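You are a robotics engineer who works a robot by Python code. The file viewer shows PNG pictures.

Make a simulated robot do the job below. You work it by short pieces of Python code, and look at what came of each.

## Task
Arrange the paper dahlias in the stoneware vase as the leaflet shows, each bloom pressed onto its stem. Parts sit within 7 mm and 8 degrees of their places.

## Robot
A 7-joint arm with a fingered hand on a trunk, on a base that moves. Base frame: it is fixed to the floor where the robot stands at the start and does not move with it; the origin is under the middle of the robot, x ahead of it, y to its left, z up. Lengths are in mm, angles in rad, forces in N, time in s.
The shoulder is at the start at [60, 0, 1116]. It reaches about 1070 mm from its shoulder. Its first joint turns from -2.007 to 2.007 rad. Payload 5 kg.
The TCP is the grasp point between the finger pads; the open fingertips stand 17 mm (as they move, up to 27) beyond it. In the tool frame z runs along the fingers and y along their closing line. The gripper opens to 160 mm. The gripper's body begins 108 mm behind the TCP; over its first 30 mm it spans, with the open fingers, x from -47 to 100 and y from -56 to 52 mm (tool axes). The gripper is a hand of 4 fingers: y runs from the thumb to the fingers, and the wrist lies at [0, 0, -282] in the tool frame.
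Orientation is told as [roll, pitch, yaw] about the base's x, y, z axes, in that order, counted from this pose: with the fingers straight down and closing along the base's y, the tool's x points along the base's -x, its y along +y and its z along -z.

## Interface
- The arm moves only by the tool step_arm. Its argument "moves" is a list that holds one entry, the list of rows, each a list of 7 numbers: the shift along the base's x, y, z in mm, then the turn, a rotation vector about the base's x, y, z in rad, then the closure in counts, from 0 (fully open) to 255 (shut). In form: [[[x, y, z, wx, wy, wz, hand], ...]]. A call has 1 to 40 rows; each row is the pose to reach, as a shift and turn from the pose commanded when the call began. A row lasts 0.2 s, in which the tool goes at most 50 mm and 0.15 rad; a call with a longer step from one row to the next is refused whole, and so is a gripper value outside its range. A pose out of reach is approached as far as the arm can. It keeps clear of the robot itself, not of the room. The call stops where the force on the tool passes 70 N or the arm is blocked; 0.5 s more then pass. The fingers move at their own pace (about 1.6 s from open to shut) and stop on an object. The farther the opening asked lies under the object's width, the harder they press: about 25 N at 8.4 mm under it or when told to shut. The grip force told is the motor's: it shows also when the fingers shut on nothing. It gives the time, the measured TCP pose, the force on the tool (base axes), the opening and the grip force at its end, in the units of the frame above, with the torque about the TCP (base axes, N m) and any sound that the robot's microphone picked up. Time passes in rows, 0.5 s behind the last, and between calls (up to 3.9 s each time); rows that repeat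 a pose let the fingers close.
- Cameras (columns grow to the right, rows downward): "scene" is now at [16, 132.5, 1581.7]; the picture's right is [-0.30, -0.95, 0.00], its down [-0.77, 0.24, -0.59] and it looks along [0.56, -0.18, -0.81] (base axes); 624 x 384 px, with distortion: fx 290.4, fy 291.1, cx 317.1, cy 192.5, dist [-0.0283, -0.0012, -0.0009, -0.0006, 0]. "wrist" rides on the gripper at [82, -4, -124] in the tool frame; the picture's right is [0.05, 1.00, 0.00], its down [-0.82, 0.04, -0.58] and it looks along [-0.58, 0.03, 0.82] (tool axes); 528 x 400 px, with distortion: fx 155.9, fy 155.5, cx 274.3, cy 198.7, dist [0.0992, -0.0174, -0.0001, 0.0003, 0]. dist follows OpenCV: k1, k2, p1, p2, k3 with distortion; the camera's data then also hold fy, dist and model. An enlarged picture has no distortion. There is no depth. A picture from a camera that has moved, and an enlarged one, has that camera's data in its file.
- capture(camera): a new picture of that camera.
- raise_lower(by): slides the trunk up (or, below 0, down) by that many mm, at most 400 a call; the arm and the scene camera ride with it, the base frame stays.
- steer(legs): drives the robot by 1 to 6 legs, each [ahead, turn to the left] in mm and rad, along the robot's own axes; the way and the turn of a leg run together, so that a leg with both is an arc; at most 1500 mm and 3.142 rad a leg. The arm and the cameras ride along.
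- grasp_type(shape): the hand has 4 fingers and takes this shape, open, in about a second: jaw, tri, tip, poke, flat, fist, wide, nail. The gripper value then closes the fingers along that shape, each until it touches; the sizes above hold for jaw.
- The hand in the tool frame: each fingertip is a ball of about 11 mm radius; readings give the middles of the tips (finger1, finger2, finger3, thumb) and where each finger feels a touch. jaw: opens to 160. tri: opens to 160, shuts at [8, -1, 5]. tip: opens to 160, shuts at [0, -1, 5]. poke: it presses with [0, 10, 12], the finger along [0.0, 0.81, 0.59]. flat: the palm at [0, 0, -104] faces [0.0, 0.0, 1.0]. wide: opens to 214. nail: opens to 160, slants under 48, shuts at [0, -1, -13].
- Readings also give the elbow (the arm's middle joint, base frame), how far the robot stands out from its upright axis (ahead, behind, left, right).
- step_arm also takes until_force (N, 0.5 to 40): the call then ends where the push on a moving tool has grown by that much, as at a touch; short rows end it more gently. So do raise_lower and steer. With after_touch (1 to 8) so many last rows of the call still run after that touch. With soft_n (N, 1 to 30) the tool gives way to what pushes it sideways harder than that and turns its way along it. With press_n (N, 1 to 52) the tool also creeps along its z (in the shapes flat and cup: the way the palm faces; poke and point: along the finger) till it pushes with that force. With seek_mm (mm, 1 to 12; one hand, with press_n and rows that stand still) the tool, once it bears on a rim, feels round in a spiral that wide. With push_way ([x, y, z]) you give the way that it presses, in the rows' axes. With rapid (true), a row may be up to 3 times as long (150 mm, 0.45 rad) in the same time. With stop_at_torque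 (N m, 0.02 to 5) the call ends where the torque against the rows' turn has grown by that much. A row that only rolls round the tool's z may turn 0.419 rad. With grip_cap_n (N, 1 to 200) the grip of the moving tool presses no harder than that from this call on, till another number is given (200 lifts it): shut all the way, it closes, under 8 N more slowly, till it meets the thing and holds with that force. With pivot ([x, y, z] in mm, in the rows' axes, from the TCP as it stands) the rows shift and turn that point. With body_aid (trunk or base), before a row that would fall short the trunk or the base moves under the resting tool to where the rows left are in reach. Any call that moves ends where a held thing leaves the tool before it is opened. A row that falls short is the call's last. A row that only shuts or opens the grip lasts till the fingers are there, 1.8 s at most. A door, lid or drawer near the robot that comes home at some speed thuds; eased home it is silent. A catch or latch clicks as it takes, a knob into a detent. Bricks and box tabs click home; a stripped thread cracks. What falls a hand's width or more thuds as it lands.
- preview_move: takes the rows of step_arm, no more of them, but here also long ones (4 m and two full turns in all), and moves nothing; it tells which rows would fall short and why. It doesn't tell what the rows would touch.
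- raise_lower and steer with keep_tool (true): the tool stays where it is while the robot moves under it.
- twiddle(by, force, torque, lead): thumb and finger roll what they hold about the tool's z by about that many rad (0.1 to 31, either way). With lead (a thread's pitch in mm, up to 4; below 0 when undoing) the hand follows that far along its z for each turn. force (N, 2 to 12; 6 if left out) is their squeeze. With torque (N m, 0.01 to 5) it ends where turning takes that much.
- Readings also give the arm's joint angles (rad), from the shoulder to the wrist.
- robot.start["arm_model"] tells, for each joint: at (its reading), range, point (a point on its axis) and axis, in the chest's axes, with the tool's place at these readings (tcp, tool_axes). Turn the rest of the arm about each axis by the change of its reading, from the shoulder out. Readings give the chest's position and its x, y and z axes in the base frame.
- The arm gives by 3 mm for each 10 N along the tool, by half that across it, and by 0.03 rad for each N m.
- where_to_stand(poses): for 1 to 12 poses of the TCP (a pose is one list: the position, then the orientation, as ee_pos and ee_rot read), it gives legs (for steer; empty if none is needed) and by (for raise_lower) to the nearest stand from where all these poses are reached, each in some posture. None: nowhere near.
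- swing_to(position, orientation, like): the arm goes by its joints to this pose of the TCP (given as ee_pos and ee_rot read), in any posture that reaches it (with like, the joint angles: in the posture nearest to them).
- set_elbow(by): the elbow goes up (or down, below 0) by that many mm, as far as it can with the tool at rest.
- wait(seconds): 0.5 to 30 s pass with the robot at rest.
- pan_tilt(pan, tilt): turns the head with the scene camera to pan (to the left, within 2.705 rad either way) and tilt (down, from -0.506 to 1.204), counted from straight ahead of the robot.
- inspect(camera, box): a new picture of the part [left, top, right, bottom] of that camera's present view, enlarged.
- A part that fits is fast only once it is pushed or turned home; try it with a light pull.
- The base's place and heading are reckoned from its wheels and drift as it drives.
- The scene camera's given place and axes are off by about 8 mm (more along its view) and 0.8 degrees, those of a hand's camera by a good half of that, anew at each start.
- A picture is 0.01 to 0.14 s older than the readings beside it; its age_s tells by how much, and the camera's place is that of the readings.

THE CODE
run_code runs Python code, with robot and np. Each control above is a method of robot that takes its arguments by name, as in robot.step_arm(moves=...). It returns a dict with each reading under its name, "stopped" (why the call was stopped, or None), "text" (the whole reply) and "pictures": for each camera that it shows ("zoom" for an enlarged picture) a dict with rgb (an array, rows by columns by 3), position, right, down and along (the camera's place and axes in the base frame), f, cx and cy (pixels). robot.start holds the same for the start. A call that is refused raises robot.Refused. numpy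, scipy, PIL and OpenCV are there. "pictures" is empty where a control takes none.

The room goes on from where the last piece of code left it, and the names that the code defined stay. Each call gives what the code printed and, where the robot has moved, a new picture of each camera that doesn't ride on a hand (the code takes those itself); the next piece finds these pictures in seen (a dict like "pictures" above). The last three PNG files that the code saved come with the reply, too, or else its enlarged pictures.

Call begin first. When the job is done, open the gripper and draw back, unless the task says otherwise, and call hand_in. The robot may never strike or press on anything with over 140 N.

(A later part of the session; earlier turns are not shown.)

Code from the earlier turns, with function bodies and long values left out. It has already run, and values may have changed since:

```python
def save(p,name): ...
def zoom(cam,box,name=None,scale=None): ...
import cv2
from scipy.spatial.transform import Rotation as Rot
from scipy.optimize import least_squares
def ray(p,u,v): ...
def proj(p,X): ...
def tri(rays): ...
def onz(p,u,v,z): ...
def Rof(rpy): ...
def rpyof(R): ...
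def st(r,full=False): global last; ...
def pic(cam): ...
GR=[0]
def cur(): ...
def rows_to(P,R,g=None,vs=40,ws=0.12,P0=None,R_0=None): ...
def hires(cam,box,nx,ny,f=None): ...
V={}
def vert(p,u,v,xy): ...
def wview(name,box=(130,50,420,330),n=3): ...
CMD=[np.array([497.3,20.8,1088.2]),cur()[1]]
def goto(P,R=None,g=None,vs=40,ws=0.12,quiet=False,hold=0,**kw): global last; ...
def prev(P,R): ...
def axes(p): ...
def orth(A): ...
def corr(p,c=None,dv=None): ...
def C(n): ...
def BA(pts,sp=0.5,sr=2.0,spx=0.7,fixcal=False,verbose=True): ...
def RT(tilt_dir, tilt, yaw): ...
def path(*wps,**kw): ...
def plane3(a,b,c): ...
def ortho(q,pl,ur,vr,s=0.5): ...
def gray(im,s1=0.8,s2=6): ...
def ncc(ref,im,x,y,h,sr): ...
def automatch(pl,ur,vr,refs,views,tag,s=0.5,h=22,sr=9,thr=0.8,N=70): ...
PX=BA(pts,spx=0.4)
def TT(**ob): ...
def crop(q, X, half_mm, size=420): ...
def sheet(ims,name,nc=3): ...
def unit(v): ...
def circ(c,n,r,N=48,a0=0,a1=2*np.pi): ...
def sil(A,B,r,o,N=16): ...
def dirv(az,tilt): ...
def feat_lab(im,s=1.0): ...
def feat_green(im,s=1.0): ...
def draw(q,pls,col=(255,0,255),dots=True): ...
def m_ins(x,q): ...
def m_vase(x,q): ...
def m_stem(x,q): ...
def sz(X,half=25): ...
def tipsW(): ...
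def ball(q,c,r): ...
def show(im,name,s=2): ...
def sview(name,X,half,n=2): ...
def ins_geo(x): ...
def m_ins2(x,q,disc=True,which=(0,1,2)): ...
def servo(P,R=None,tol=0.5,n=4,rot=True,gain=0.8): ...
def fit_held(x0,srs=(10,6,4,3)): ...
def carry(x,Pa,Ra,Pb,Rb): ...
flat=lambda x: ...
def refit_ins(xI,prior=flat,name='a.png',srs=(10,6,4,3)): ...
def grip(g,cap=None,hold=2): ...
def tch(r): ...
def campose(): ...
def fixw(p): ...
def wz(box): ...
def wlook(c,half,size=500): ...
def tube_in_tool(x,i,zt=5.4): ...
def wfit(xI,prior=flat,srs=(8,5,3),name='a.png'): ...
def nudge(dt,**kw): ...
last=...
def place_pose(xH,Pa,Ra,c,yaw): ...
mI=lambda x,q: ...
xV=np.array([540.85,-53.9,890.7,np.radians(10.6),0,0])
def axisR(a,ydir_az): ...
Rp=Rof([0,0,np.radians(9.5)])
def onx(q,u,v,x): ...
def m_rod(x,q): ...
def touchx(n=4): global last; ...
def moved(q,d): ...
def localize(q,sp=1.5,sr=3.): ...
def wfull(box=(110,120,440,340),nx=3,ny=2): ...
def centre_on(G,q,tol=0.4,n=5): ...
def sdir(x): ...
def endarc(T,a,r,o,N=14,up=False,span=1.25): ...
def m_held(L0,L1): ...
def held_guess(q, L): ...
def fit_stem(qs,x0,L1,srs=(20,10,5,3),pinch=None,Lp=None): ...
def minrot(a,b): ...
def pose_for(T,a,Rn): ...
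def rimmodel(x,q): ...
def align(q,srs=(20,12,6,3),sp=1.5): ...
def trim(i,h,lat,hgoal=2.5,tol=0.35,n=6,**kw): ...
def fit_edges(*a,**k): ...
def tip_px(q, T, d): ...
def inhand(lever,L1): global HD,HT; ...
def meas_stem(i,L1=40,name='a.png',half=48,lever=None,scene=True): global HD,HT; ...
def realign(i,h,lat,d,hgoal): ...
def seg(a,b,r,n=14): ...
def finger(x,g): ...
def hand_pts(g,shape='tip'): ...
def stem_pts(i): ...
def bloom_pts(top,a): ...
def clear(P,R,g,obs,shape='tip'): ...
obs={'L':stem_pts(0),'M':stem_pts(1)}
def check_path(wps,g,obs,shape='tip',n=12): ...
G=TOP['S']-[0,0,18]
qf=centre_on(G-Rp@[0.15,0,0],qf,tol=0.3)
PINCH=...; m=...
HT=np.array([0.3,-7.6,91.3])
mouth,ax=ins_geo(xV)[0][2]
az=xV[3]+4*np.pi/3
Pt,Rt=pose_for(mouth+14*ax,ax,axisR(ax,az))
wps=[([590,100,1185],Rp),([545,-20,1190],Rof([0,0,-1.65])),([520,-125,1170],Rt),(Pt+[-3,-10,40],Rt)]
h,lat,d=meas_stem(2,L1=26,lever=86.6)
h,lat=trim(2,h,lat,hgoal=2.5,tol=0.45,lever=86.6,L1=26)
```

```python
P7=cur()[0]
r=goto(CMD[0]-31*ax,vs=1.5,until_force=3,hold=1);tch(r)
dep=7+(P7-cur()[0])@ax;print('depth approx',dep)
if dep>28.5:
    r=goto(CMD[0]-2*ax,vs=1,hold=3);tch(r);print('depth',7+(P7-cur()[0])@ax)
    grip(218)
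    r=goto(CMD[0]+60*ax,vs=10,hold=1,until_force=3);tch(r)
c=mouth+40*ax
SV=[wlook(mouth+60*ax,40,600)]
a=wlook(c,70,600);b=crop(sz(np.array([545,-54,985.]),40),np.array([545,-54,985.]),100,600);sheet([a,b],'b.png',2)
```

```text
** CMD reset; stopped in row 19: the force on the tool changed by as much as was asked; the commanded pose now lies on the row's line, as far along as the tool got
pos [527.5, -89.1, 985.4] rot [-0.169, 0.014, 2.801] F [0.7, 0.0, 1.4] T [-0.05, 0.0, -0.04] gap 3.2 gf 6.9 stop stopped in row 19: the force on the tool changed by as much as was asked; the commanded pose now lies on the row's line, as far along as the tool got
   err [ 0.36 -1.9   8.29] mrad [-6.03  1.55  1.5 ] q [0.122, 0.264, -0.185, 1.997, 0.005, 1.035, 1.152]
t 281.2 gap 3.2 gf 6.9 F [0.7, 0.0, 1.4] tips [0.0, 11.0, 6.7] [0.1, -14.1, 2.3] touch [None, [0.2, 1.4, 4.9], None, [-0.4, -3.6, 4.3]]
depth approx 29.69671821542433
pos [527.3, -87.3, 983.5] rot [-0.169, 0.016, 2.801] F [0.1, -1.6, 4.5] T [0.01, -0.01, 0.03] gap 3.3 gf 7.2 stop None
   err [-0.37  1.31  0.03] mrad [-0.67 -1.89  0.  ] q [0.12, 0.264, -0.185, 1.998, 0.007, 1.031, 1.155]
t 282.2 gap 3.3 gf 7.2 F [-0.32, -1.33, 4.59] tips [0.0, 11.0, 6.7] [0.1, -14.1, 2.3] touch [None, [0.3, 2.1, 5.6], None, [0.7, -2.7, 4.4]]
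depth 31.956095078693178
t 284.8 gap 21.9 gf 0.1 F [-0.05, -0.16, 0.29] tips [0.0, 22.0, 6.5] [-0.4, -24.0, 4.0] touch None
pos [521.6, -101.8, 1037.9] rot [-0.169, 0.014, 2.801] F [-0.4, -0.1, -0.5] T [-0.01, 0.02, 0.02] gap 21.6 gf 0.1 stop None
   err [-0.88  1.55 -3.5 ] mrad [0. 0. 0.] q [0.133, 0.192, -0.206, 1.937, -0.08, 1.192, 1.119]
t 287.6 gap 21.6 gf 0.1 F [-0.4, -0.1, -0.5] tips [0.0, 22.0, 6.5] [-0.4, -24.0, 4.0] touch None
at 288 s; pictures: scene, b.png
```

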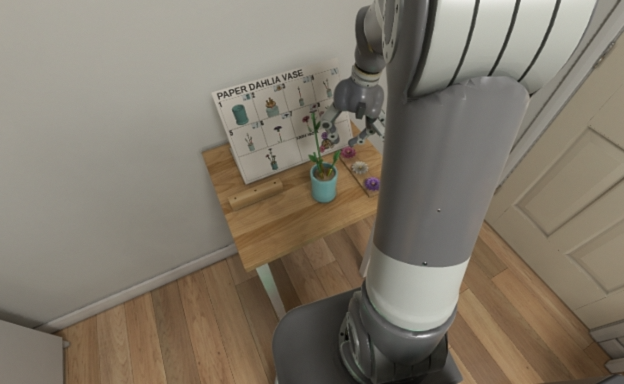

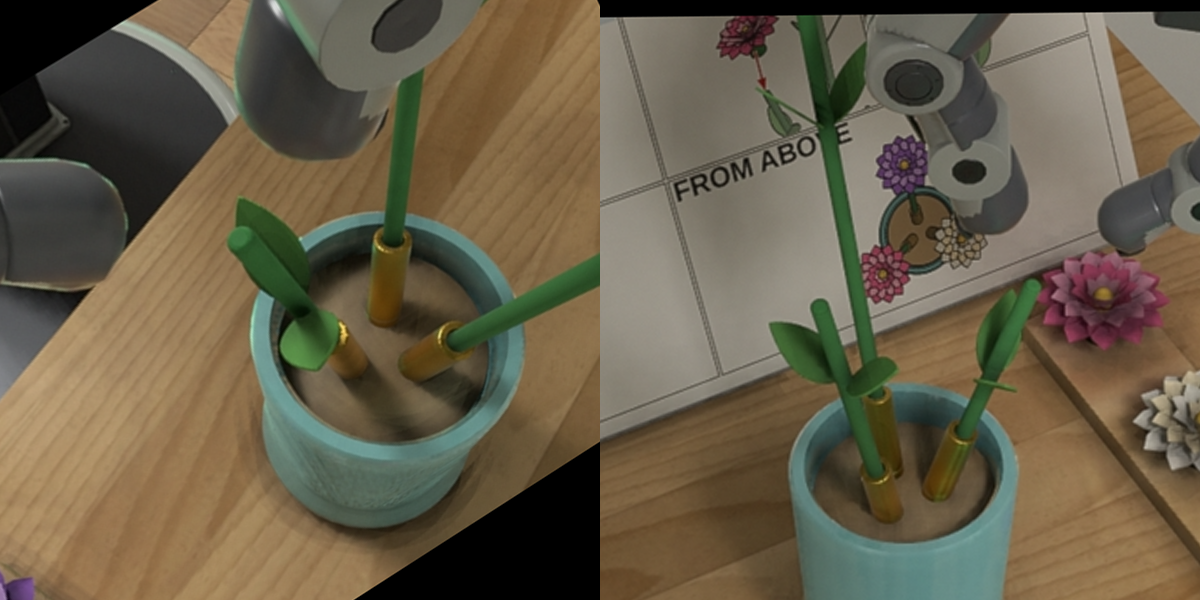

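```python
obs={'L':stem_pts(0),'M':stem_pts(1),'S':stem_pts(2)}
for k in('purple','white','pink'): obs[k]=bloom_pts(PX[k]-[0,0,12],np.array([0,0,1.]))
Rs=RT(np.radians(-80.5),0.9,np.radians(99.5))
wps=[([520,-150,1070],CMD[1]),([550,-250,1040],RT(np.radians(-80.5),0.4,np.radians(99.5))),([575,-290,885],Rs)]
check_path(wps,90,obs)
goto(*wps[0],quiet=True);goto(*wps[1],quiet=True,g=90);print(prev(*wps[2]))
goto(*wps[2],vs=25,hold=2)
qs=[wlook(PX[k]-[0,0,8],36,600) for k in('purple','white','pink')];BS=qs
sheet(qs[:2],'a.png',2)
V['w14']=hires('wrist',[150,110,400,300],2,2);show(V['w14']['rgb'][::-1,::-1].copy(),'b.png',1)
```

```text
leg to [ 520 -150 1070] {'L': 31.6, 'M': 33.2, 'S': 52.3, 'purple': 163.9, 'white': 170.9, 'pink': 202.3}
 leg to [ 550 -250 1040] {'L': 52.0, 'M': 80.1, 'S': 66.8, 'purple': 183.5, 'white': 183.9, 'pink': 189.4}
 leg to [ 575 -290  885] {'L': 154.9, 'M': 191.9, 'S': 150.4, 'purple': 64.9, 'white': 70.9, 'pink': 71.6}
every row is in reach
fingertips at the last pose, as now bent (base frame): [[457.0, -339.0, 868.0], [513.0, -294.0, 879.0], [450.0, -302.0, 915.0], [637.0, -275.0, 880.0]]
pos [575.2, -287.7, 882.3] rot [0.001, -0.901, 1.734] F [0.1, 0.5, 0.2] T [-0.02, 0.0, 0.01] gap 98.0 gf 0.1 stop None
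   err [ 0.2  2.3 -2.7] mrad [ 0.88  0.78 -1.82] q [0.67, 1.258, -0.188, 0.787, -0.243, 2.41, 1.204]
at 293 s; pictures: scene, a.png, b.png
```

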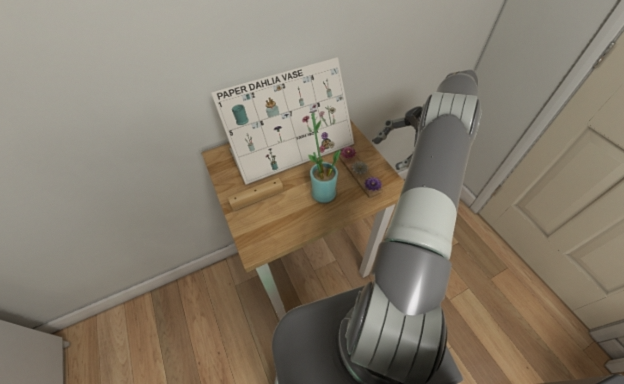

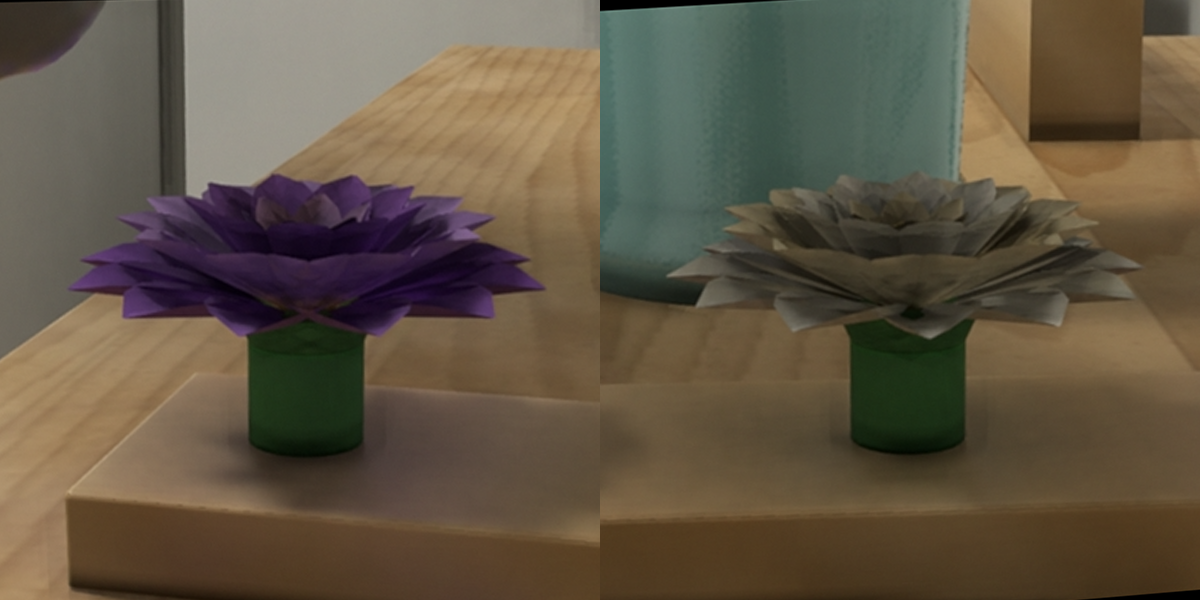

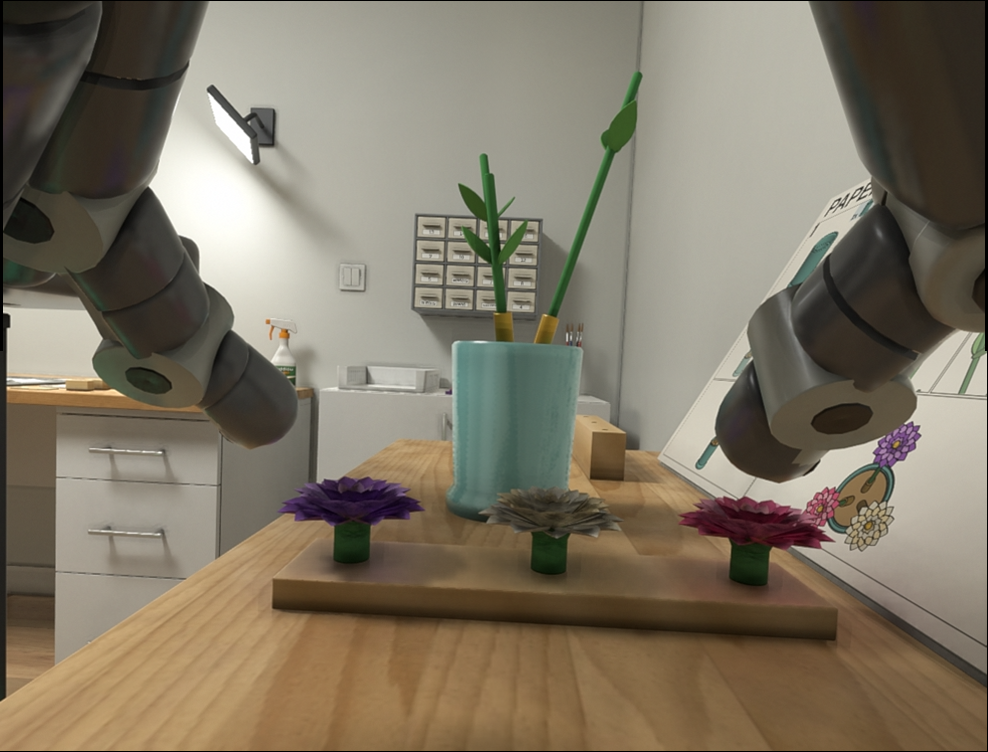

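```python
V['bs']=dict(BS[0])
goto([550,-260,1000],RT(np.radians(-80.5),0.4,np.radians(99.5)),quiet=True,vs=30)
goto([510,-250,1000],Rof([0,0,np.radians(-200)]),quiet=True)
st(robot.grasp_type(shape='jaw'));GR[0]=0
goto(CMD[0],g=125,quiet=True)
BV=[]
cP=PX['purple']-[0,0,4]
goto([495,-225,930],Rof([0,0,np.radians(-170.5)]),hold=2,quiet=True);BV.append(wlook(cP,36,600))
goto([490,-230,930],Rof([0,0,np.radians(-80.5)]),hold=2,quiet=True);BV.append(wlook(cP,36,600))
goto([501,-207,900],Rof([0,0,np.radians(9.5)]),hold=2);BV.append(wlook(cP,36,600))
BV.append(crop(C('w9'),cP,36,600))
sheet(BV,'a.png',2)
```

```text
pos [509.8, -248.4, 997.1] rot [-0.001, 0.002, 2.787] F [0.3, 0.4, 0.5] T [0.0, -0.03, -0.02] gap 158.9 gf 0.1 stop None
pos [500.5, -206.0, 896.5] rot [-0.004, 0.004, 0.162] F [0.8, -0.9, -1.0] T [0.02, -0.01, 0.04] gap 81.2 gf 0.1 stop None
   err [-0.5  1.  -3.5] mrad [-4.6   3.29 -3.8 ] q [0.805, 0.473, 0.438, 1.991, -0.525, 0.862, -2.143]
at 308 s; pictures: scene, a.png
```

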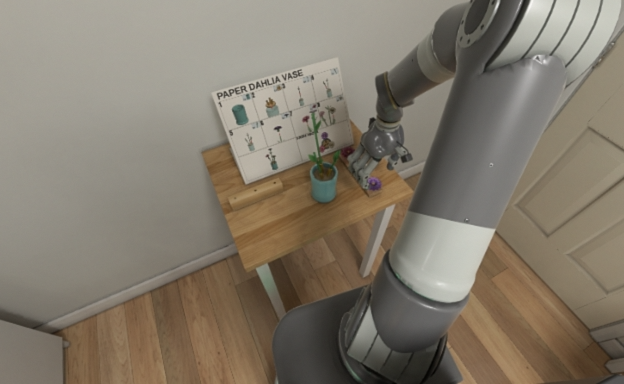

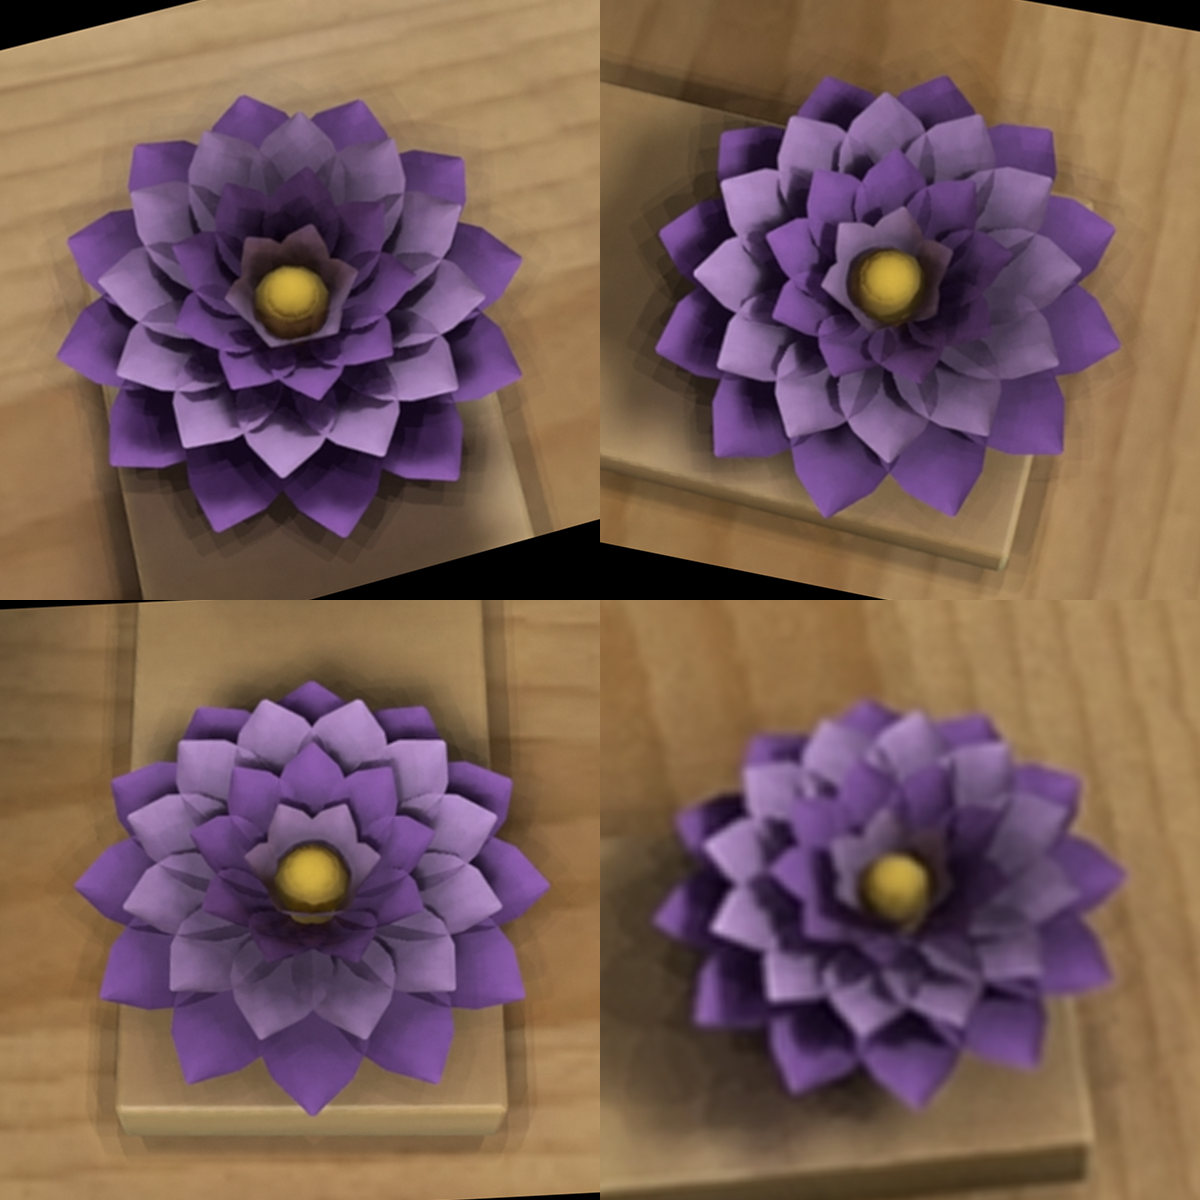

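```python
def bframe(x): return Rot.from_rotvec([x[4],x[5],0]).as_matrix()@Rot.from_rotvec([0,0,x[3]]).as_matrix()
def bloom_pl(x,q,sh,ring2=True):
    Q=bframe(x);c=x[:3];pl=[];t=np.linspace(0.15,0.9,5)[:,None]
    rings=[(0,sh[0],0,sh[1],sh[2],sh[3])]+([(np.pi/12,sh[4],sh[5],sh[6],sh[7],sh[8])] if ring2 else [])
    for ph,r1,z1,dr,w,dz in rings:
        for k in range(12):
            a=ph+k*np.pi/6;u=np.array([np.cos(a),np.sin(a),0]);v=np.array([-u[1],u[0],0]);tip=r1*u+[0,0,z1]
            for s in(1,-1): pl.append(c+(tip+t*(-dr*u+s*w*v+[0,0,dz]))@Q.T)
    b=c+Q[:,2]*sh[9];pl.append(circ(b,b-q['position'],sh[10],30))
    return pl
sh0=np.array([28.6,4.2,3.8,0.3, 23.2,6.5,3.6,3.6,-0.8, 6.0,3.8])
vs_=BV[:3]
for i,q in enumerate(vs_): q['i']=i
def mB(p,q):
    x=np.r_[p[:3]+p[15+3*q['i']:18+3*q['i']],p[3],0,0];return bloom_pl(x,q,p[4:15])
p0=np.r_[PX['purple'][:2],832.3,np.radians(9.5),sh0,np.zeros(9)]
p=fit_edges(vs_,mB,p0,srs=(16,10,6,4,3),prior=lambda p:p[15:]/0.8)
print(p[:3],np.degrees(p[3]),p[4:15],p[15:]);SH=p[4:15].copy()
xb=np.r_[p[:4],0,0]
ims=[draw(q,mB(p,q)) for q in vs_]+[draw(BS[0],bloom_pl(xb,BS[0],SH)+[circ(xb[:3]-[0,0,19.3],[0,0,1],6.9,30)])]
sheet(ims,'a.png',2)
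```

```text
[ 499.74 -207.63  753.06] 6.839764098306891 [  33.01 -461.31 -433.07  -81.72   33.52    9.71 -223.33   45.39    4.4    87.71    3.46] [-0.19 -0.48 -8.5   2.84  0.26  0.12 -0.11  0.15 -0.01]
at 308 s; pictures: a.png
```

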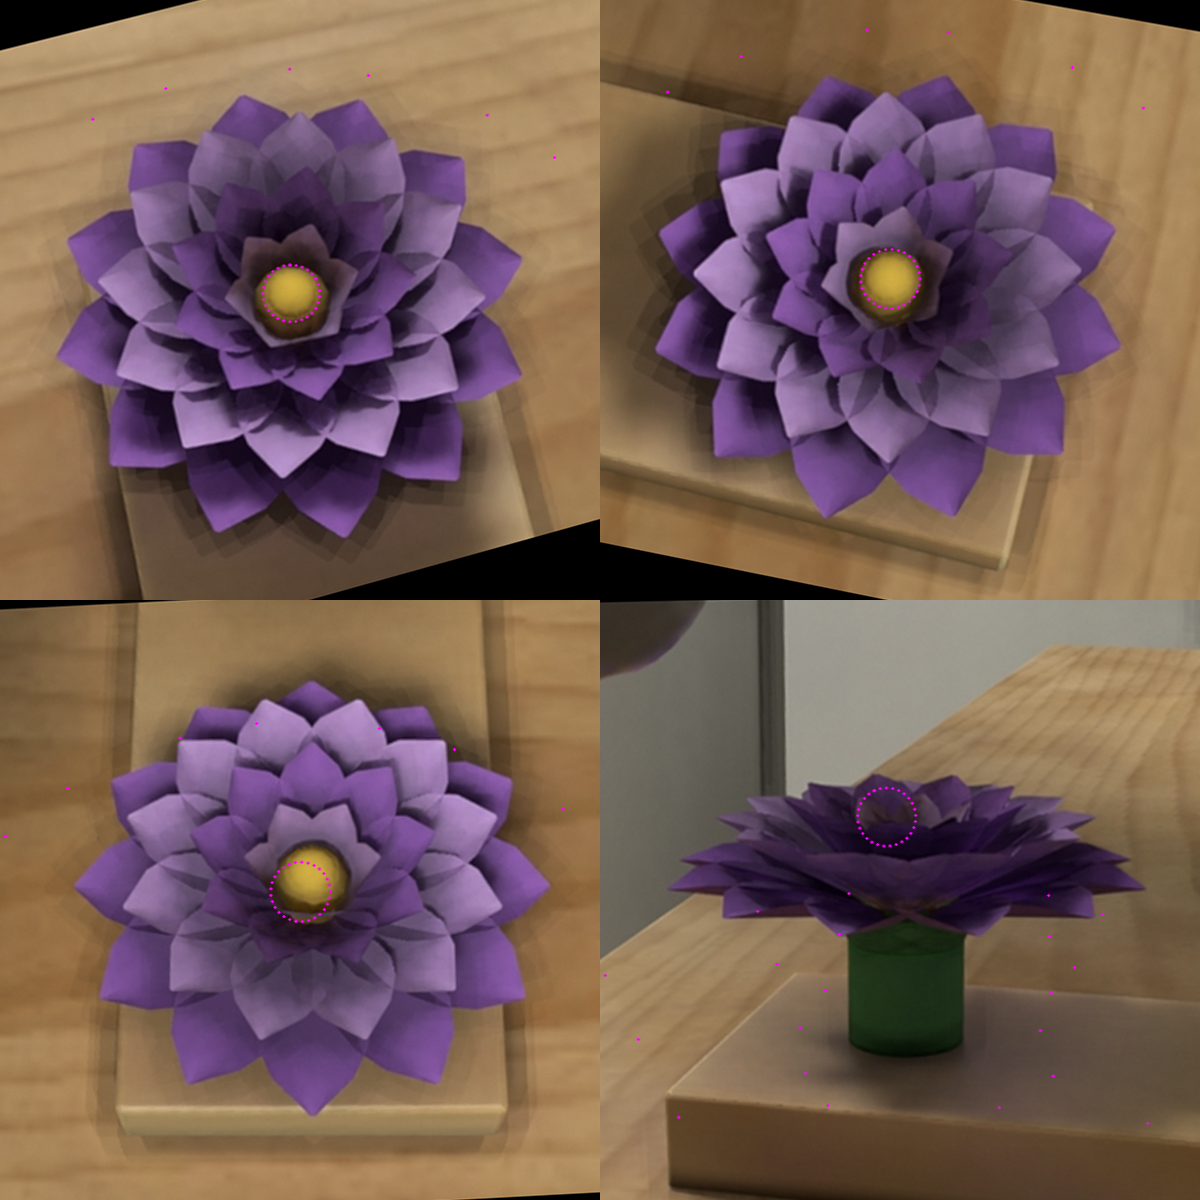

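```python
tipsB=[([(244,96),(360,100),(464,157),(521,260),(521,375),(459,480),(346,538),(219,532),(111,465),(57,355),(68,240),(134,144)],[(298,113),(394,138),(460,206),(484,297),(457,390),(385,456),(283,479),(183,448),(118,373),(98,280),(132,193),(205,132)],(292,294)),
([(229,76),(347,76),(451,130),(515,231),(520,347),(462,454),(355,517),(228,517),(116,456),(56,348),(61,231),(123,132)],[(286,93),(381,115),(450,178),(481,270),(461,365),(389,434),(289,463),(188,437),(118,368),(93,273),(121,181),(190,115)],(291,281)),
([(313,81),(428,108),(509,177),(550,285),(524,396),(438,483),(314,516),(189,483),(102,397),(75,286),(113,179),(197,109)],[(359,100),(445,141),(498,218),(501,309),(456,389),(362,440),(262,438),(171,388),(124,309),(128,218),(179,142),(268,100)],(312,278))]
def ringp(x,r,z,ph):
    a=ph+np.arange(12)*np.pi/6;return x[:3]+np.c_[r*np.cos(a),r*np.sin(a),np.full(12,z)]@bframe(x).T
def res(p):
    o=[]
    for i,(q,(t1,t2,b)) in enumerate(zip(vs_,tipsB)):
        x=np.r_[p[:3]+p[8+3*i:11+3*i],p[3],0,0]
        for t,M in((t1,ringp(x,p[4],0,0)),(t2,ringp(x,p[5],p[6],np.pi/12))):
            uv=proj(q,M);D=np.array(t)[:,None]-uv[None];k=np.linalg.norm(D,axis=2).argmin(1);o.append(D[np.arange(12),k].ravel())
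        o.append(proj(q,x[:3]+[0,0,p[7]])[0]-b)
    return np.concatenate(o+[p[8:]/0.7])
so=least_squares(res,np.r_[PX['purple'][:2],832.3,np.radians(9.5),28.5,23,6.5,6,np.zeros(9)]);p=so.x;print(p[:3],np.degrees(p[3]),p[4:8],p[8:],np.std(so.fun))
sh0=np.array([p[4],4.2,4.0,0.3,p[5],p[6],3.6,3.8,-0.5,p[7],4.1])
def mB(u,q):
    i=q['i'];x=np.r_[p[:3]+p[8+3*i:11+3*i]+u[11+3*i:14+3*i],p[3],0,0];return bloom_pl(x,q,sh0+u[:11])
wv=np.array([1,30,1,1,1,1,30,1,1,1,1])
u=fit_edges(vs_,mB,np.zeros(20),srs=(7,5,3),prior=lambda u:np.r_[u[:11]*wv*4,u[11:]*6]);SH=sh0+u[:11];print(SH,u[11:])
xb=np.r_[p[:4],0,0]
ims=[draw(q,mB(u,q)) for q in vs_]+[draw(BS[0],bloom_pl(xb,BS[0],SH)+[circ(xb[:3]-[0,0,19.3],[0,0,1],6.9,30)])]
sheet(ims,'a.png',2)
```

```text
[ 502.76 -208.02  835.64] 9.47305220085365 [28.44 22.46  6.71  3.16] [-0.32 -0.11 -0.19  0.12  0.53  0.39  0.2  -0.42 -0.2 ] 1.2779604736130847
[28.7   4.2   4.54  1.28 22.65  6.95  3.6   3.77 -0.09  1.42  4.35] [-0.   -0.06 -0.02  0.13  0.04 -0.04 -0.12  0.07  0.28]
at 308 s; pictures: a.png
```

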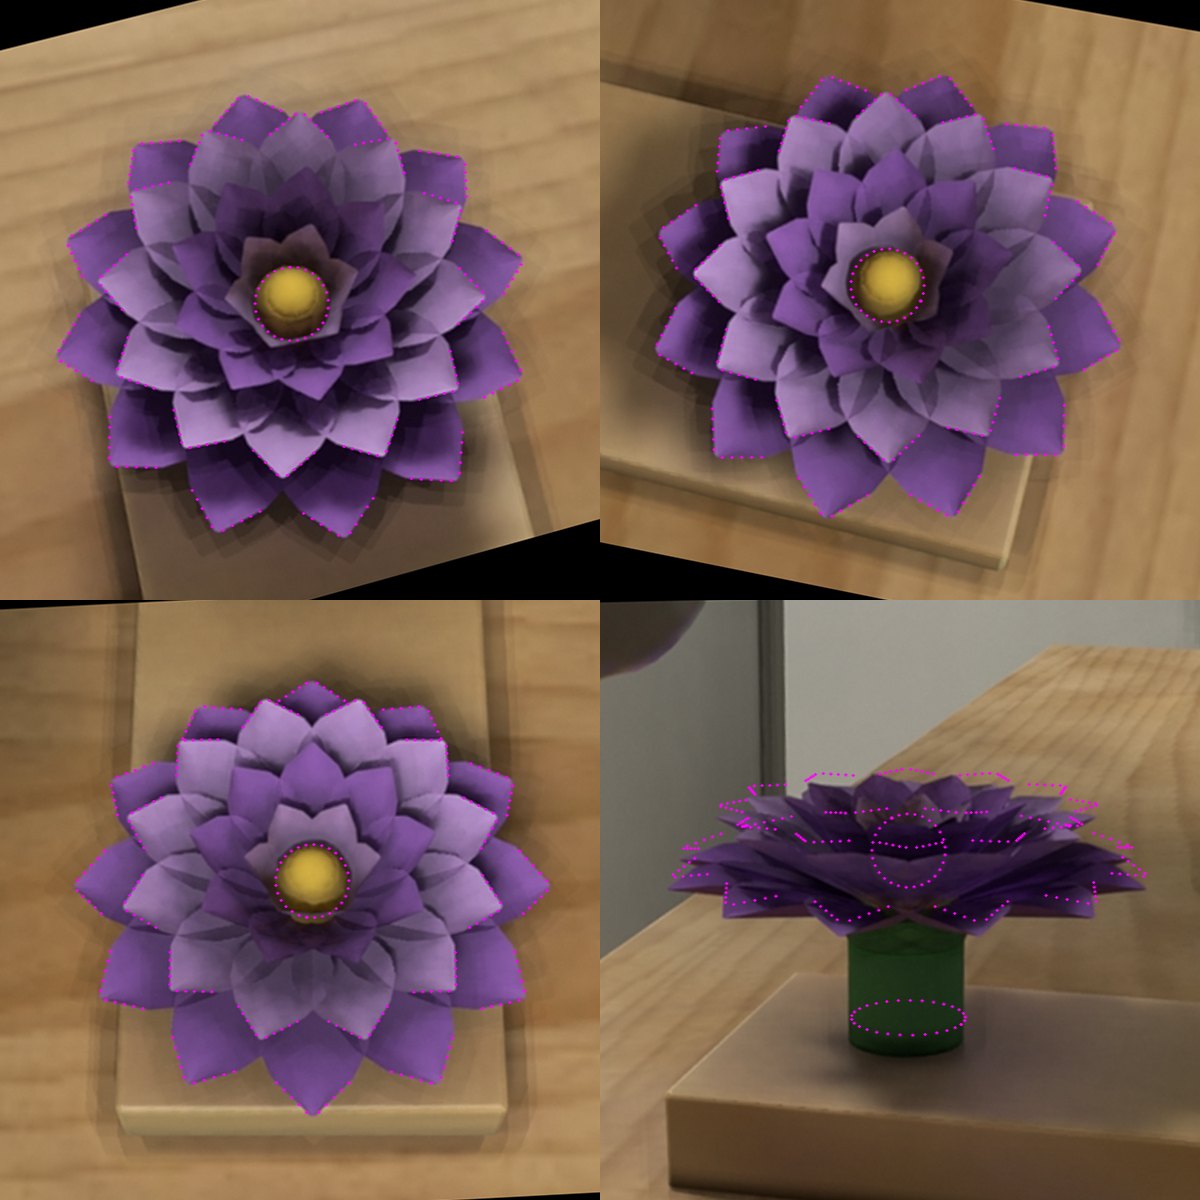

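```python
CB=18.6
def bfit(x0,prior=None,srs=(22,14,8,5,3),name='a.png',half=38):
    q=wlook(x0[:3]+bframe(x0)[:,2]*3,half,600)
    # coarse start from the yellow centre
    hsv=cv2.cvtColor(q['rgb'],cv2.COLOR_RGB2HSV);m=((hsv[...,0]>17)&(hsv[...,0]<30)&(hsv[...,1]>165)&(hsv[...,2]>95)).astype(np.uint8)
    m=cv2.morphologyEx(m,cv2.MORPH_OPEN,np.ones((7,7),np.uint8));n,lab,stt,cen=cv2.connectedComponentsWithStats(m);x0=np.array(x0,float)
    b=x0[:3]+bframe(x0)[:,2]*3.4;pb=proj(q,b)[0]
    ks=[k for k in range(1,n) if 700<stt[k,4]<6000 and np.linalg.norm(cen[k]-pb)<110]
    if ks:
        k=min(ks,key=lambda k:np.linalg.norm(cen[k]-pb));o,d=ray(q,*cen[k]);x0[:3]+=o+d*np.linalg.norm(b-o)-b
    x=fit_edges([q],lambda x,q:bloom_pl(x,q,SH),x0,srs=srs,prior=prior)
    P,R=q['P'],q['R'];n=bframe(x)[:,2]
    print('bloom',x[:3],np.degrees(x[3:]),'in tool',R.T@(x[:3]-P),'axis',R.T@n,'ball' if ks else 'noball')
    if name: show(draw(q,bloom_pl(x,q,SH)),name,1.5)
    return x,q
def bcentre(xb,want=(0,-1.,5.7),n=4):
    for i in range(n):
        xb,q=bfit(xb,prior=flat,srs=(14,8,5,3));d=q['R'].T@(xb[:3]-q['P'])-want
        if abs(d[0])<0.7 and abs(d[1])<0.9 and abs(d[2])<0.7:break
        nudge(d)
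    return xb,q
Rb=Rof([0,0,np.radians(-5.5)])
goto(xb[:3]+[0,1,35],Rb,g=135,hold=2,quiet=True,vs=15)
xb,q=bfit(xb,prior=flat,srs=(14,8,5,3))
d=q['R'].T@(xb[:3]-q['P'])-[0,-1,5.7]
r=goto(CMD[0]+CMD[1]@d,vs=5,hold=1,until_force=3);print(r['fingertips'],r.get('touch'))
xb,q=bcentre(xb)
show(wz((200,130,350,250)),'b.png',2)
```

```text
bloom [ 502.87 -208.55  834.84] [ 9.5 -0.  -0. ] in tool [ 0.61 -2.03 32.97] axis [ 0.01 -0.   -1.  ] ball
pos [501.8, -207.3, 838.7] rot [-0.005, 0.005, -0.095] F [-0.3, 0.4, 1.2] T [0.0, -0.02, -0.03] gap 75.8 gf 0.1 stop None
   err [-0.25  0.68 -4.66] mrad [-4.5   5.45  1.01] q [0.721, 0.574, 0.339, 2.0, -0.51, 0.723, -1.829]
[[29.8, 48.0, 6.2], [-0.3, 49.6, 5.9], [-30.5, 48.7, 5.7], [-0.6, -49.9, 3.3]] None
bloom [ 502.82 -207.44  834.87] [9.43 0.   0.  ] in tool [-1.85 -0.3   4.49] axis [ 0. -0. -1.] ball
bloom [ 502.21 -208.    834.16] [ 9.53 -0.    0.01] in tool [ 0.74 -1.69  5.29] axis [ 0.01 -0.   -1.  ] ball
bloom [ 502.95 -207.14  835.01] [ 9.44 -0.    0.01] in tool [ 0.46 -1.43  5.51] axis [ 0.01 -0.   -1.  ] ball
at 313 s; pictures: scene, a.png, b.png
```

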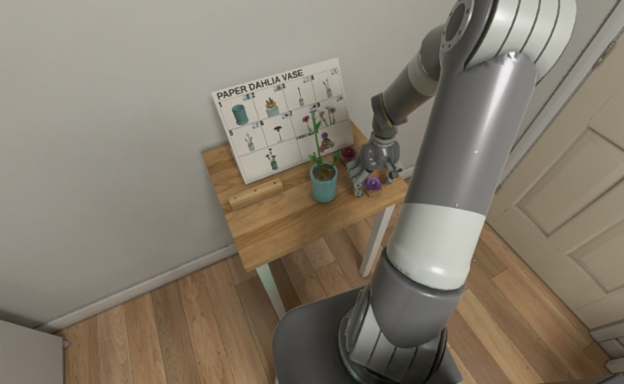

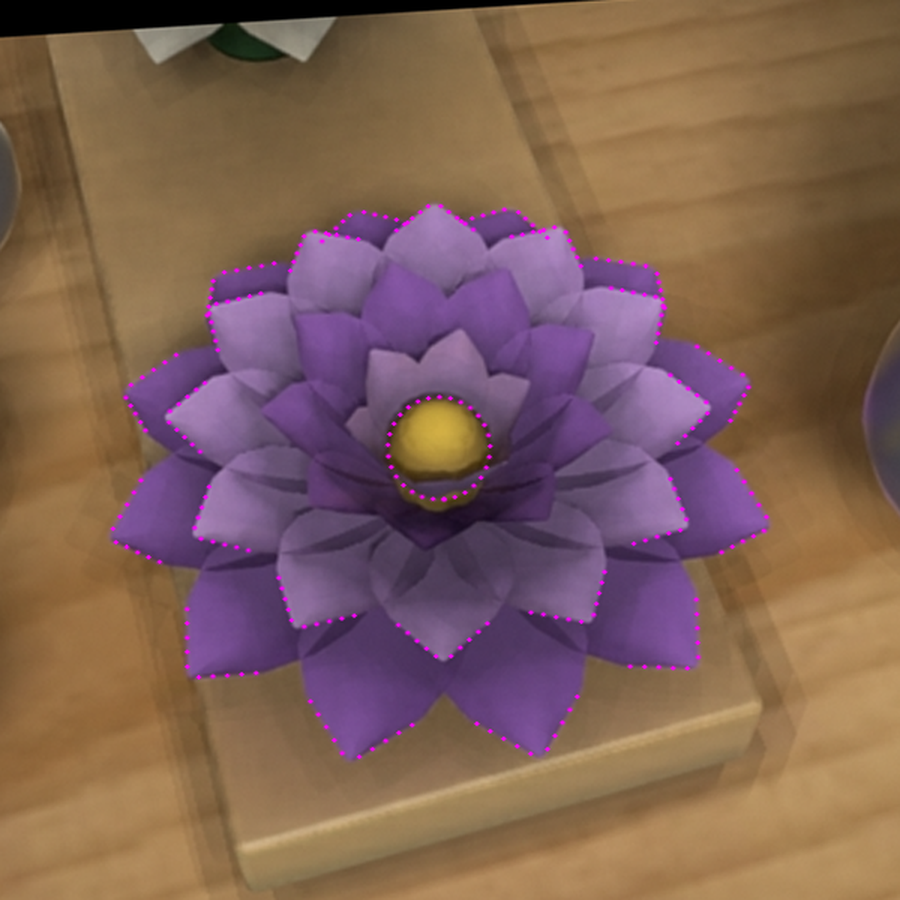

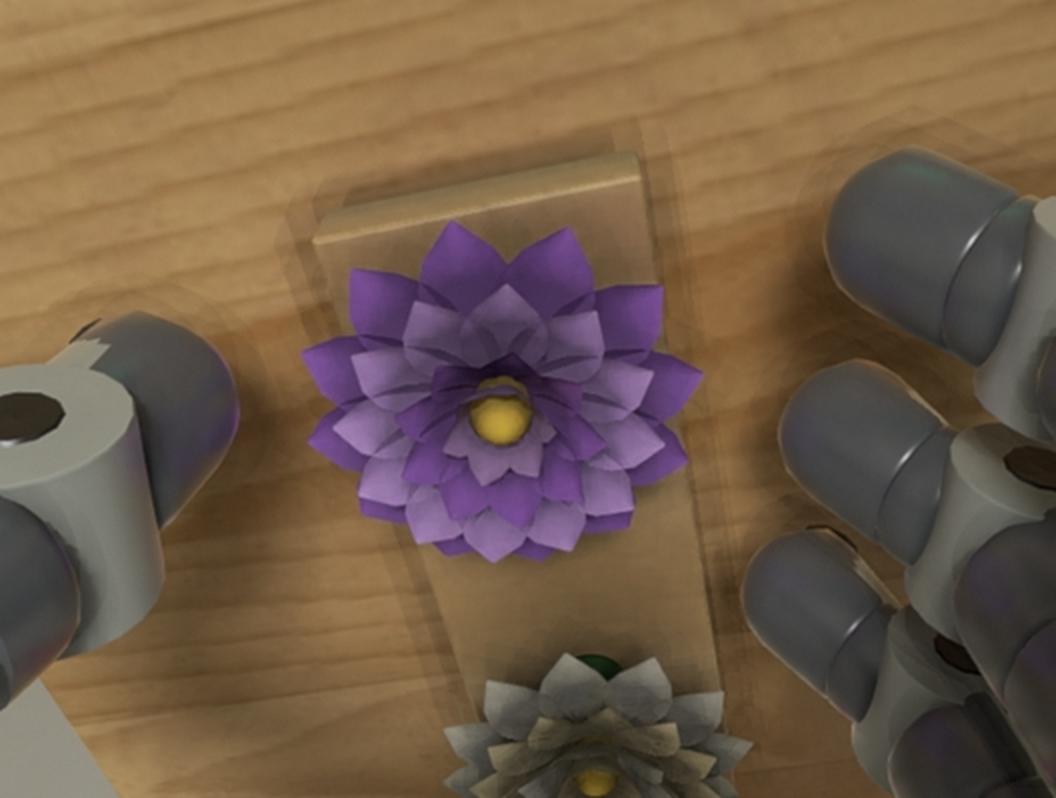

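```python
xb,q=bcentre(xb,want=(0,0.3,5.7))
def tch4(r): print('t',r['time_s'],'gap',r['finger_gap'],'gf',r['grasp_force'],'F',r.get('mean force',r['force']),'\n  tips',r['fingertips'],'\n  touch',r.get('touch'))
GR[0]=255;r=goto(CMD[0],g=255,hold=6,quiet=True,grip_cap_n=5);tch4(r)
last=robot.wait(seconds=1);tch4(last)
xh,q=bfit(xb)
show(wz((200,130,350,250)),'b.png',2)
```

```text
bloom [ 502.97 -207.14  834.99] [ 9.44 -0.    0.01] in tool [ 0.44 -1.42  5.53] axis [ 0.01 -0.   -1.  ] ball
bloom [ 502.71 -207.14  835.47] [ 9.57 -0.    0.  ] in tool [-0.02  1.61  6.44] axis [ 0. -0. -1.] ball
bloom [ 503.01 -207.96  834.32] [9.4  0.   0.01] in tool [-0.55 -0.22  5.  ] axis [ 0. -0. -1.] ball
bloom [ 502.01 -207.94  835.48] [ 9.47 -0.    0.01] in tool [-0.29  0.    6.37] axis [ 0.01 -0.   -1.  ] ball
t 317.3 gap 35.7 gf 0.1 F [-0.11, 0.64, 0.61] 
  tips [[29.7, 16.3, 7.2], [-0.1, 35.4, 6.7], [-30.3, 16.9, 7.9], [-0.1, -40.0, 4.9]] 
  touch [[23.3, 12.7, 9.3], None, [-22.6, 12.5, 10.2], [0.3, -30.1, 11.2]]
t 318.3 gap 35.6 gf 4.9 F [0.81, 6.05, 3.47] 
  tips [[29.9, 15.4, 7.9], [0.0, 33.8, 5.4], [-30.3, 15.7, 8.0], [-0.8, -38.8, 4.4]] 
  touch [[23.7, 11.1, 10.6], [0.1, 23.6, 10.3], [-22.7, 12.0, 10.0], [0.5, -29.7, 10.0]]
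bloom [ 502.42 -209.3   835.22] [ 9.72  1.87 -0.14] in tool [-0.3  -3.2   7.82] axis [ 0.01 -0.03 -1.  ] ball
at 318 s; pictures: scene, a.png, b.png
```

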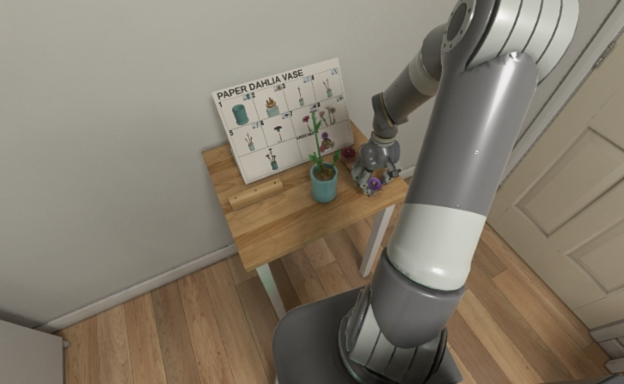

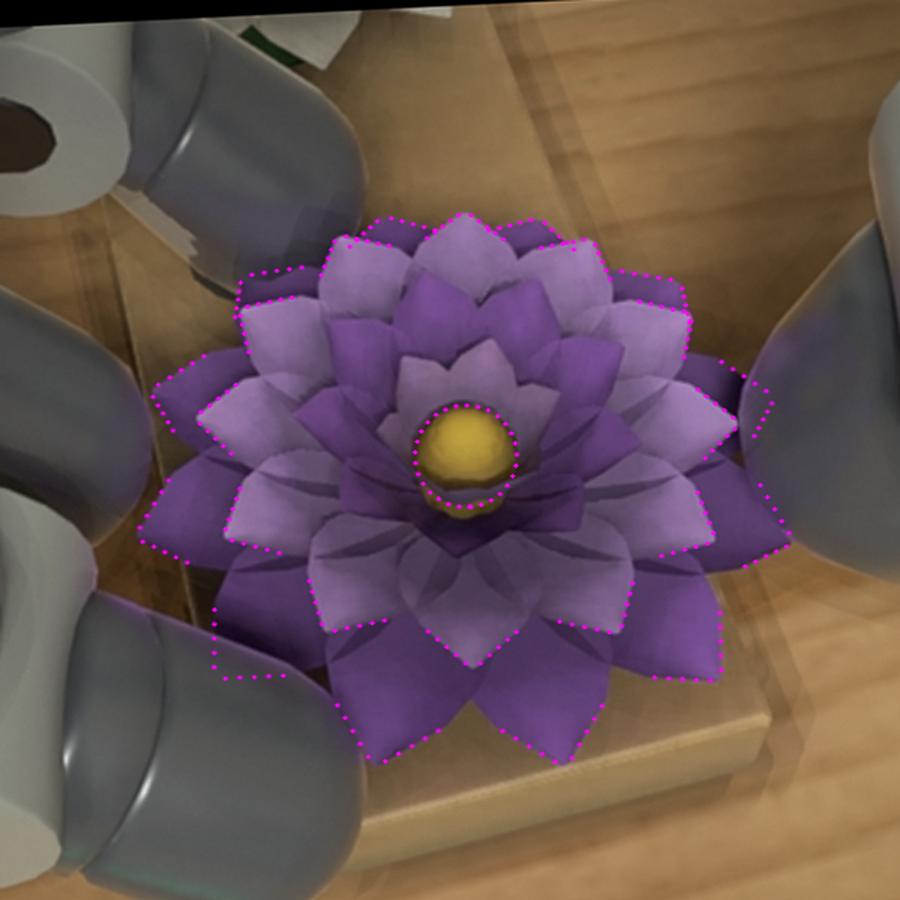

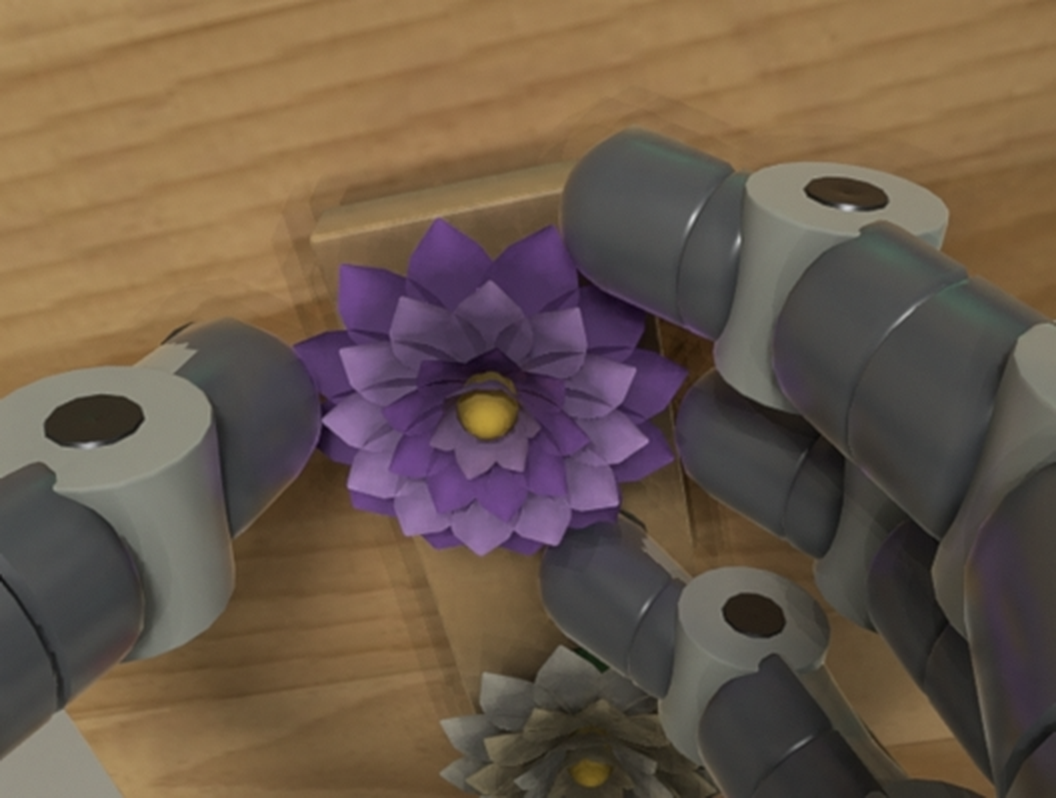

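```python
r=goto(CMD[0],g=135,hold=2,quiet=True);tch4(r)
xb,q=bcentre(xb,want=(0,-1.5,2.0))
r=goto(CMD[0],g=255,hold=6,quiet=True,grip_cap_n=5);tch4(r)
last=robot.wait(seconds=1);tch4(last)
last=robot.wait(seconds=1);tch4(last)
xh,q=bfit(xb)
```

```text
t 320.4 gap 74.3 gf 0.2 F [0.19, 0.25, 0.37] 
  tips [[30.5, 47.9, 6.0], [0.6, 47.9, 5.8], [-30.2, 48.4, 6.2], [-0.2, -50.0, 4.5]] 
  touch None
bloom [ 503.1  -207.74  835.57] [10.02 -0.    0.  ] in tool [-0.3  -2.39  8.65] axis [ 0.01 -0.   -1.  ] ball
bloom [ 502.43 -206.95  835.38] [10.01  0.    0.  ] in tool [0.86 1.14 0.15] axis [ 0.01  0.   -1.  ] ball
bloom [ 502.47 -207.04  835.11] [10.06 -0.    0.01] in tool [-0.26 -1.85  1.78] axis [ 0.01 -0.   -1.  ] ball
t 324.4 gap 36.6 gf 3.4 F [0.02, -0.26, 0.01] 
  tips [[29.6, 8.6, 7.4], [-0.4, 36.2, 7.0], [-30.3, 11.6, 6.9], [-0.6, -42.8, 3.8]] 
  touch [[24.0, 9.4, -2.3], None, [-24.7, 11.0, -1.2], [0.1, -31.5, 4.3]]
t 325.4 gap 35.7 gf 5.7 F [-0.32, -2.0, 0.14] 
  tips [[30.4, 8.5, 6.1], [0.1, 33.7, 6.0], [-29.4, 10.0, 6.3], [0.1, -41.9, 4.1]] 
  touch [[24.5, 8.3, -2.7], None, [-24.8, 10.2, -1.6], [0.5, -31.1, 3.8]]
t 326.4 gap 35.7 gf 5.5 F [-0.36, -2.32, 0.01] 
  tips [[29.4, 7.0, 6.3], [0.1, 33.7, 6.0], [-29.4, 10.0, 6.3], [0.1, -41.9, 4.1]] 
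  touch [[24.3, 7.9, -3.6], None, [-24.3, 10.0, -2.4], [0.3, -31.4, 4.1]]
bloom [ 502.63 -210.49  838.77] [9.52 9.21 0.66] in tool [-0.43 -4.09 -3.24] axis [-0.02 -0.16 -0.99] ball
at 326 s; pictures: scene, a.png
```

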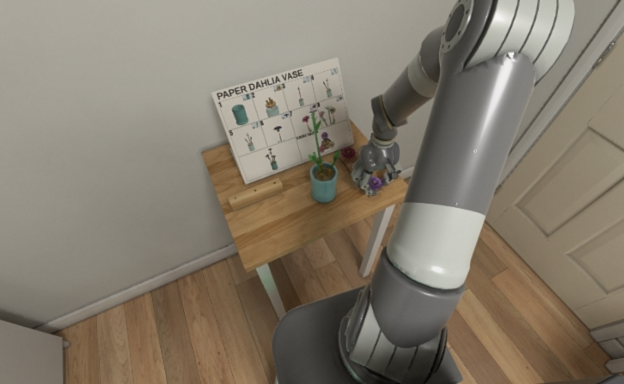

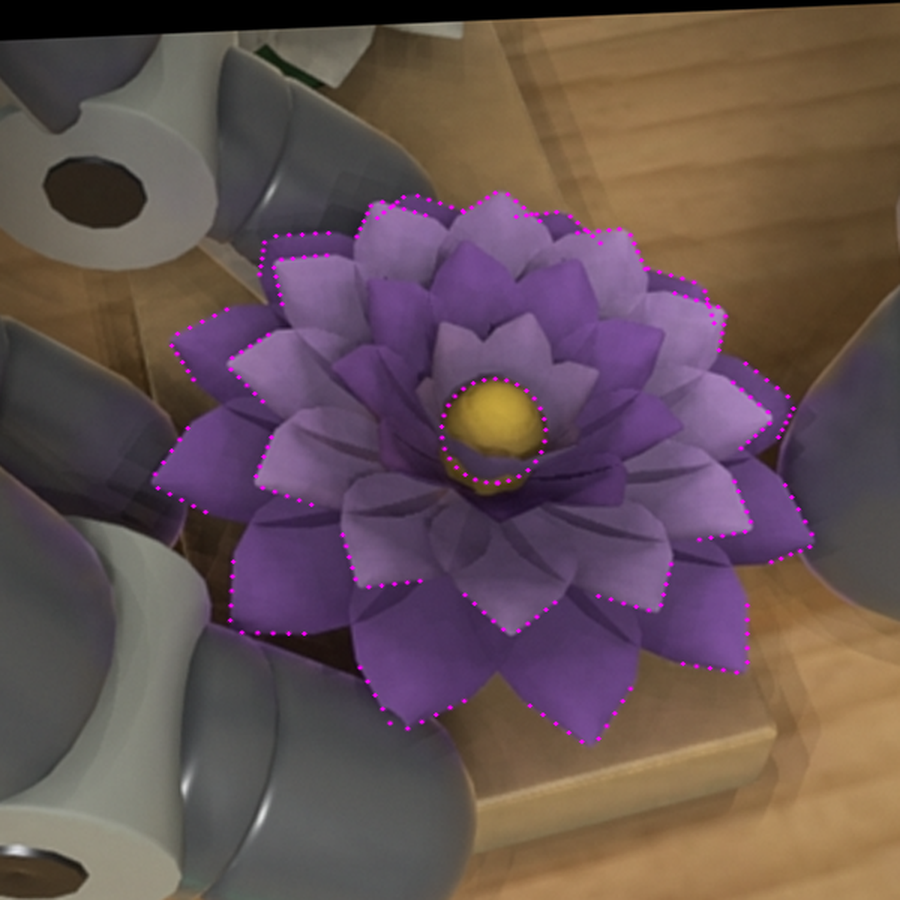

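```python
for g in(200,190,178,160,130):
    r=goto(CMD[0],g=g,hold=1,quiet=True)
tch4(r)
xb,q=bfit(xb);
goto(CMD[0]+[0,0,20],vs=6,quiet=True);goto([495,-240,950],vs=20,quiet=True)
goto([495,-250,950],Rof([0,0,np.radians(-95)]),quiet=True)
Rb=Rof([0,0,np.radians(-185.5)])@Rot.from_rotvec([-np.radians(1.5),0,0]).as_matrix()
goto([495,-240,950],Rb,quiet=True)
st(robot.grasp_type(shape='tip'))
goto(CMD[0],g=140,quiet=True)
obs['vase']=[(p,3.) for z in(820,850,880,903) for p in circ([540.5,-54,z],[0,0,1],38.5,40)]
del obs['purple']
print(clear(xb[:3]+[0,0,3],Rb,72,obs))
goto(xb[:3]+[0,0,38],Rb,hold=2,vs=15,quiet=True)
xb,q=bfit(xb,name='b.png')
```

```text
t 330.7 gap 77.7 gf 0.1 F [-0.1, 0.19, -0.05] 
  tips [[30.6, 49.0, 6.7], [0.4, 48.9, 5.5], [-30.1, 48.8, 6.0], [-0.4, -52.5, 3.9]] 
  touch None
bloom [ 506.72 -207.26  828.71] [9.79 4.76 0.51] in tool [-4.25 -1.12  7.04] axis [-0.01 -0.08 -1.  ] noball
pos [495.1, -240.9, 946.8] rot [0.022, 0.003, 3.045] F [-1.3, -0.7, 0.4] T [-0.06, -0.04, -0.01] gap 159.8 gf 0.2 stop None
{'L': (np.float64(81.1), [0.0, -71.0, -56.0]), 'M': (np.float64(81.5), [0.0, -71.0, -56.0]), 'S': (np.float64(52.3), [0.0, -69.0, -60.0]), 'white': (np.float64(34.3), [0.0, -48.0, 4.0]), 'pink': (np.float64(103.3), [0.0, -60.0, -20.0]), 'vase': (np.float64(24.3), [0.0, -71.0, -56.0])}
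bloom [ 514.28 -205.63  828.91] [ 4.47 14.28  5.7 ] in tool [ 7.35 -1.18 35.03] axis [ 0.13  0.26 -0.96] ball
at 345 s; pictures: scene, a.png, b.png
```

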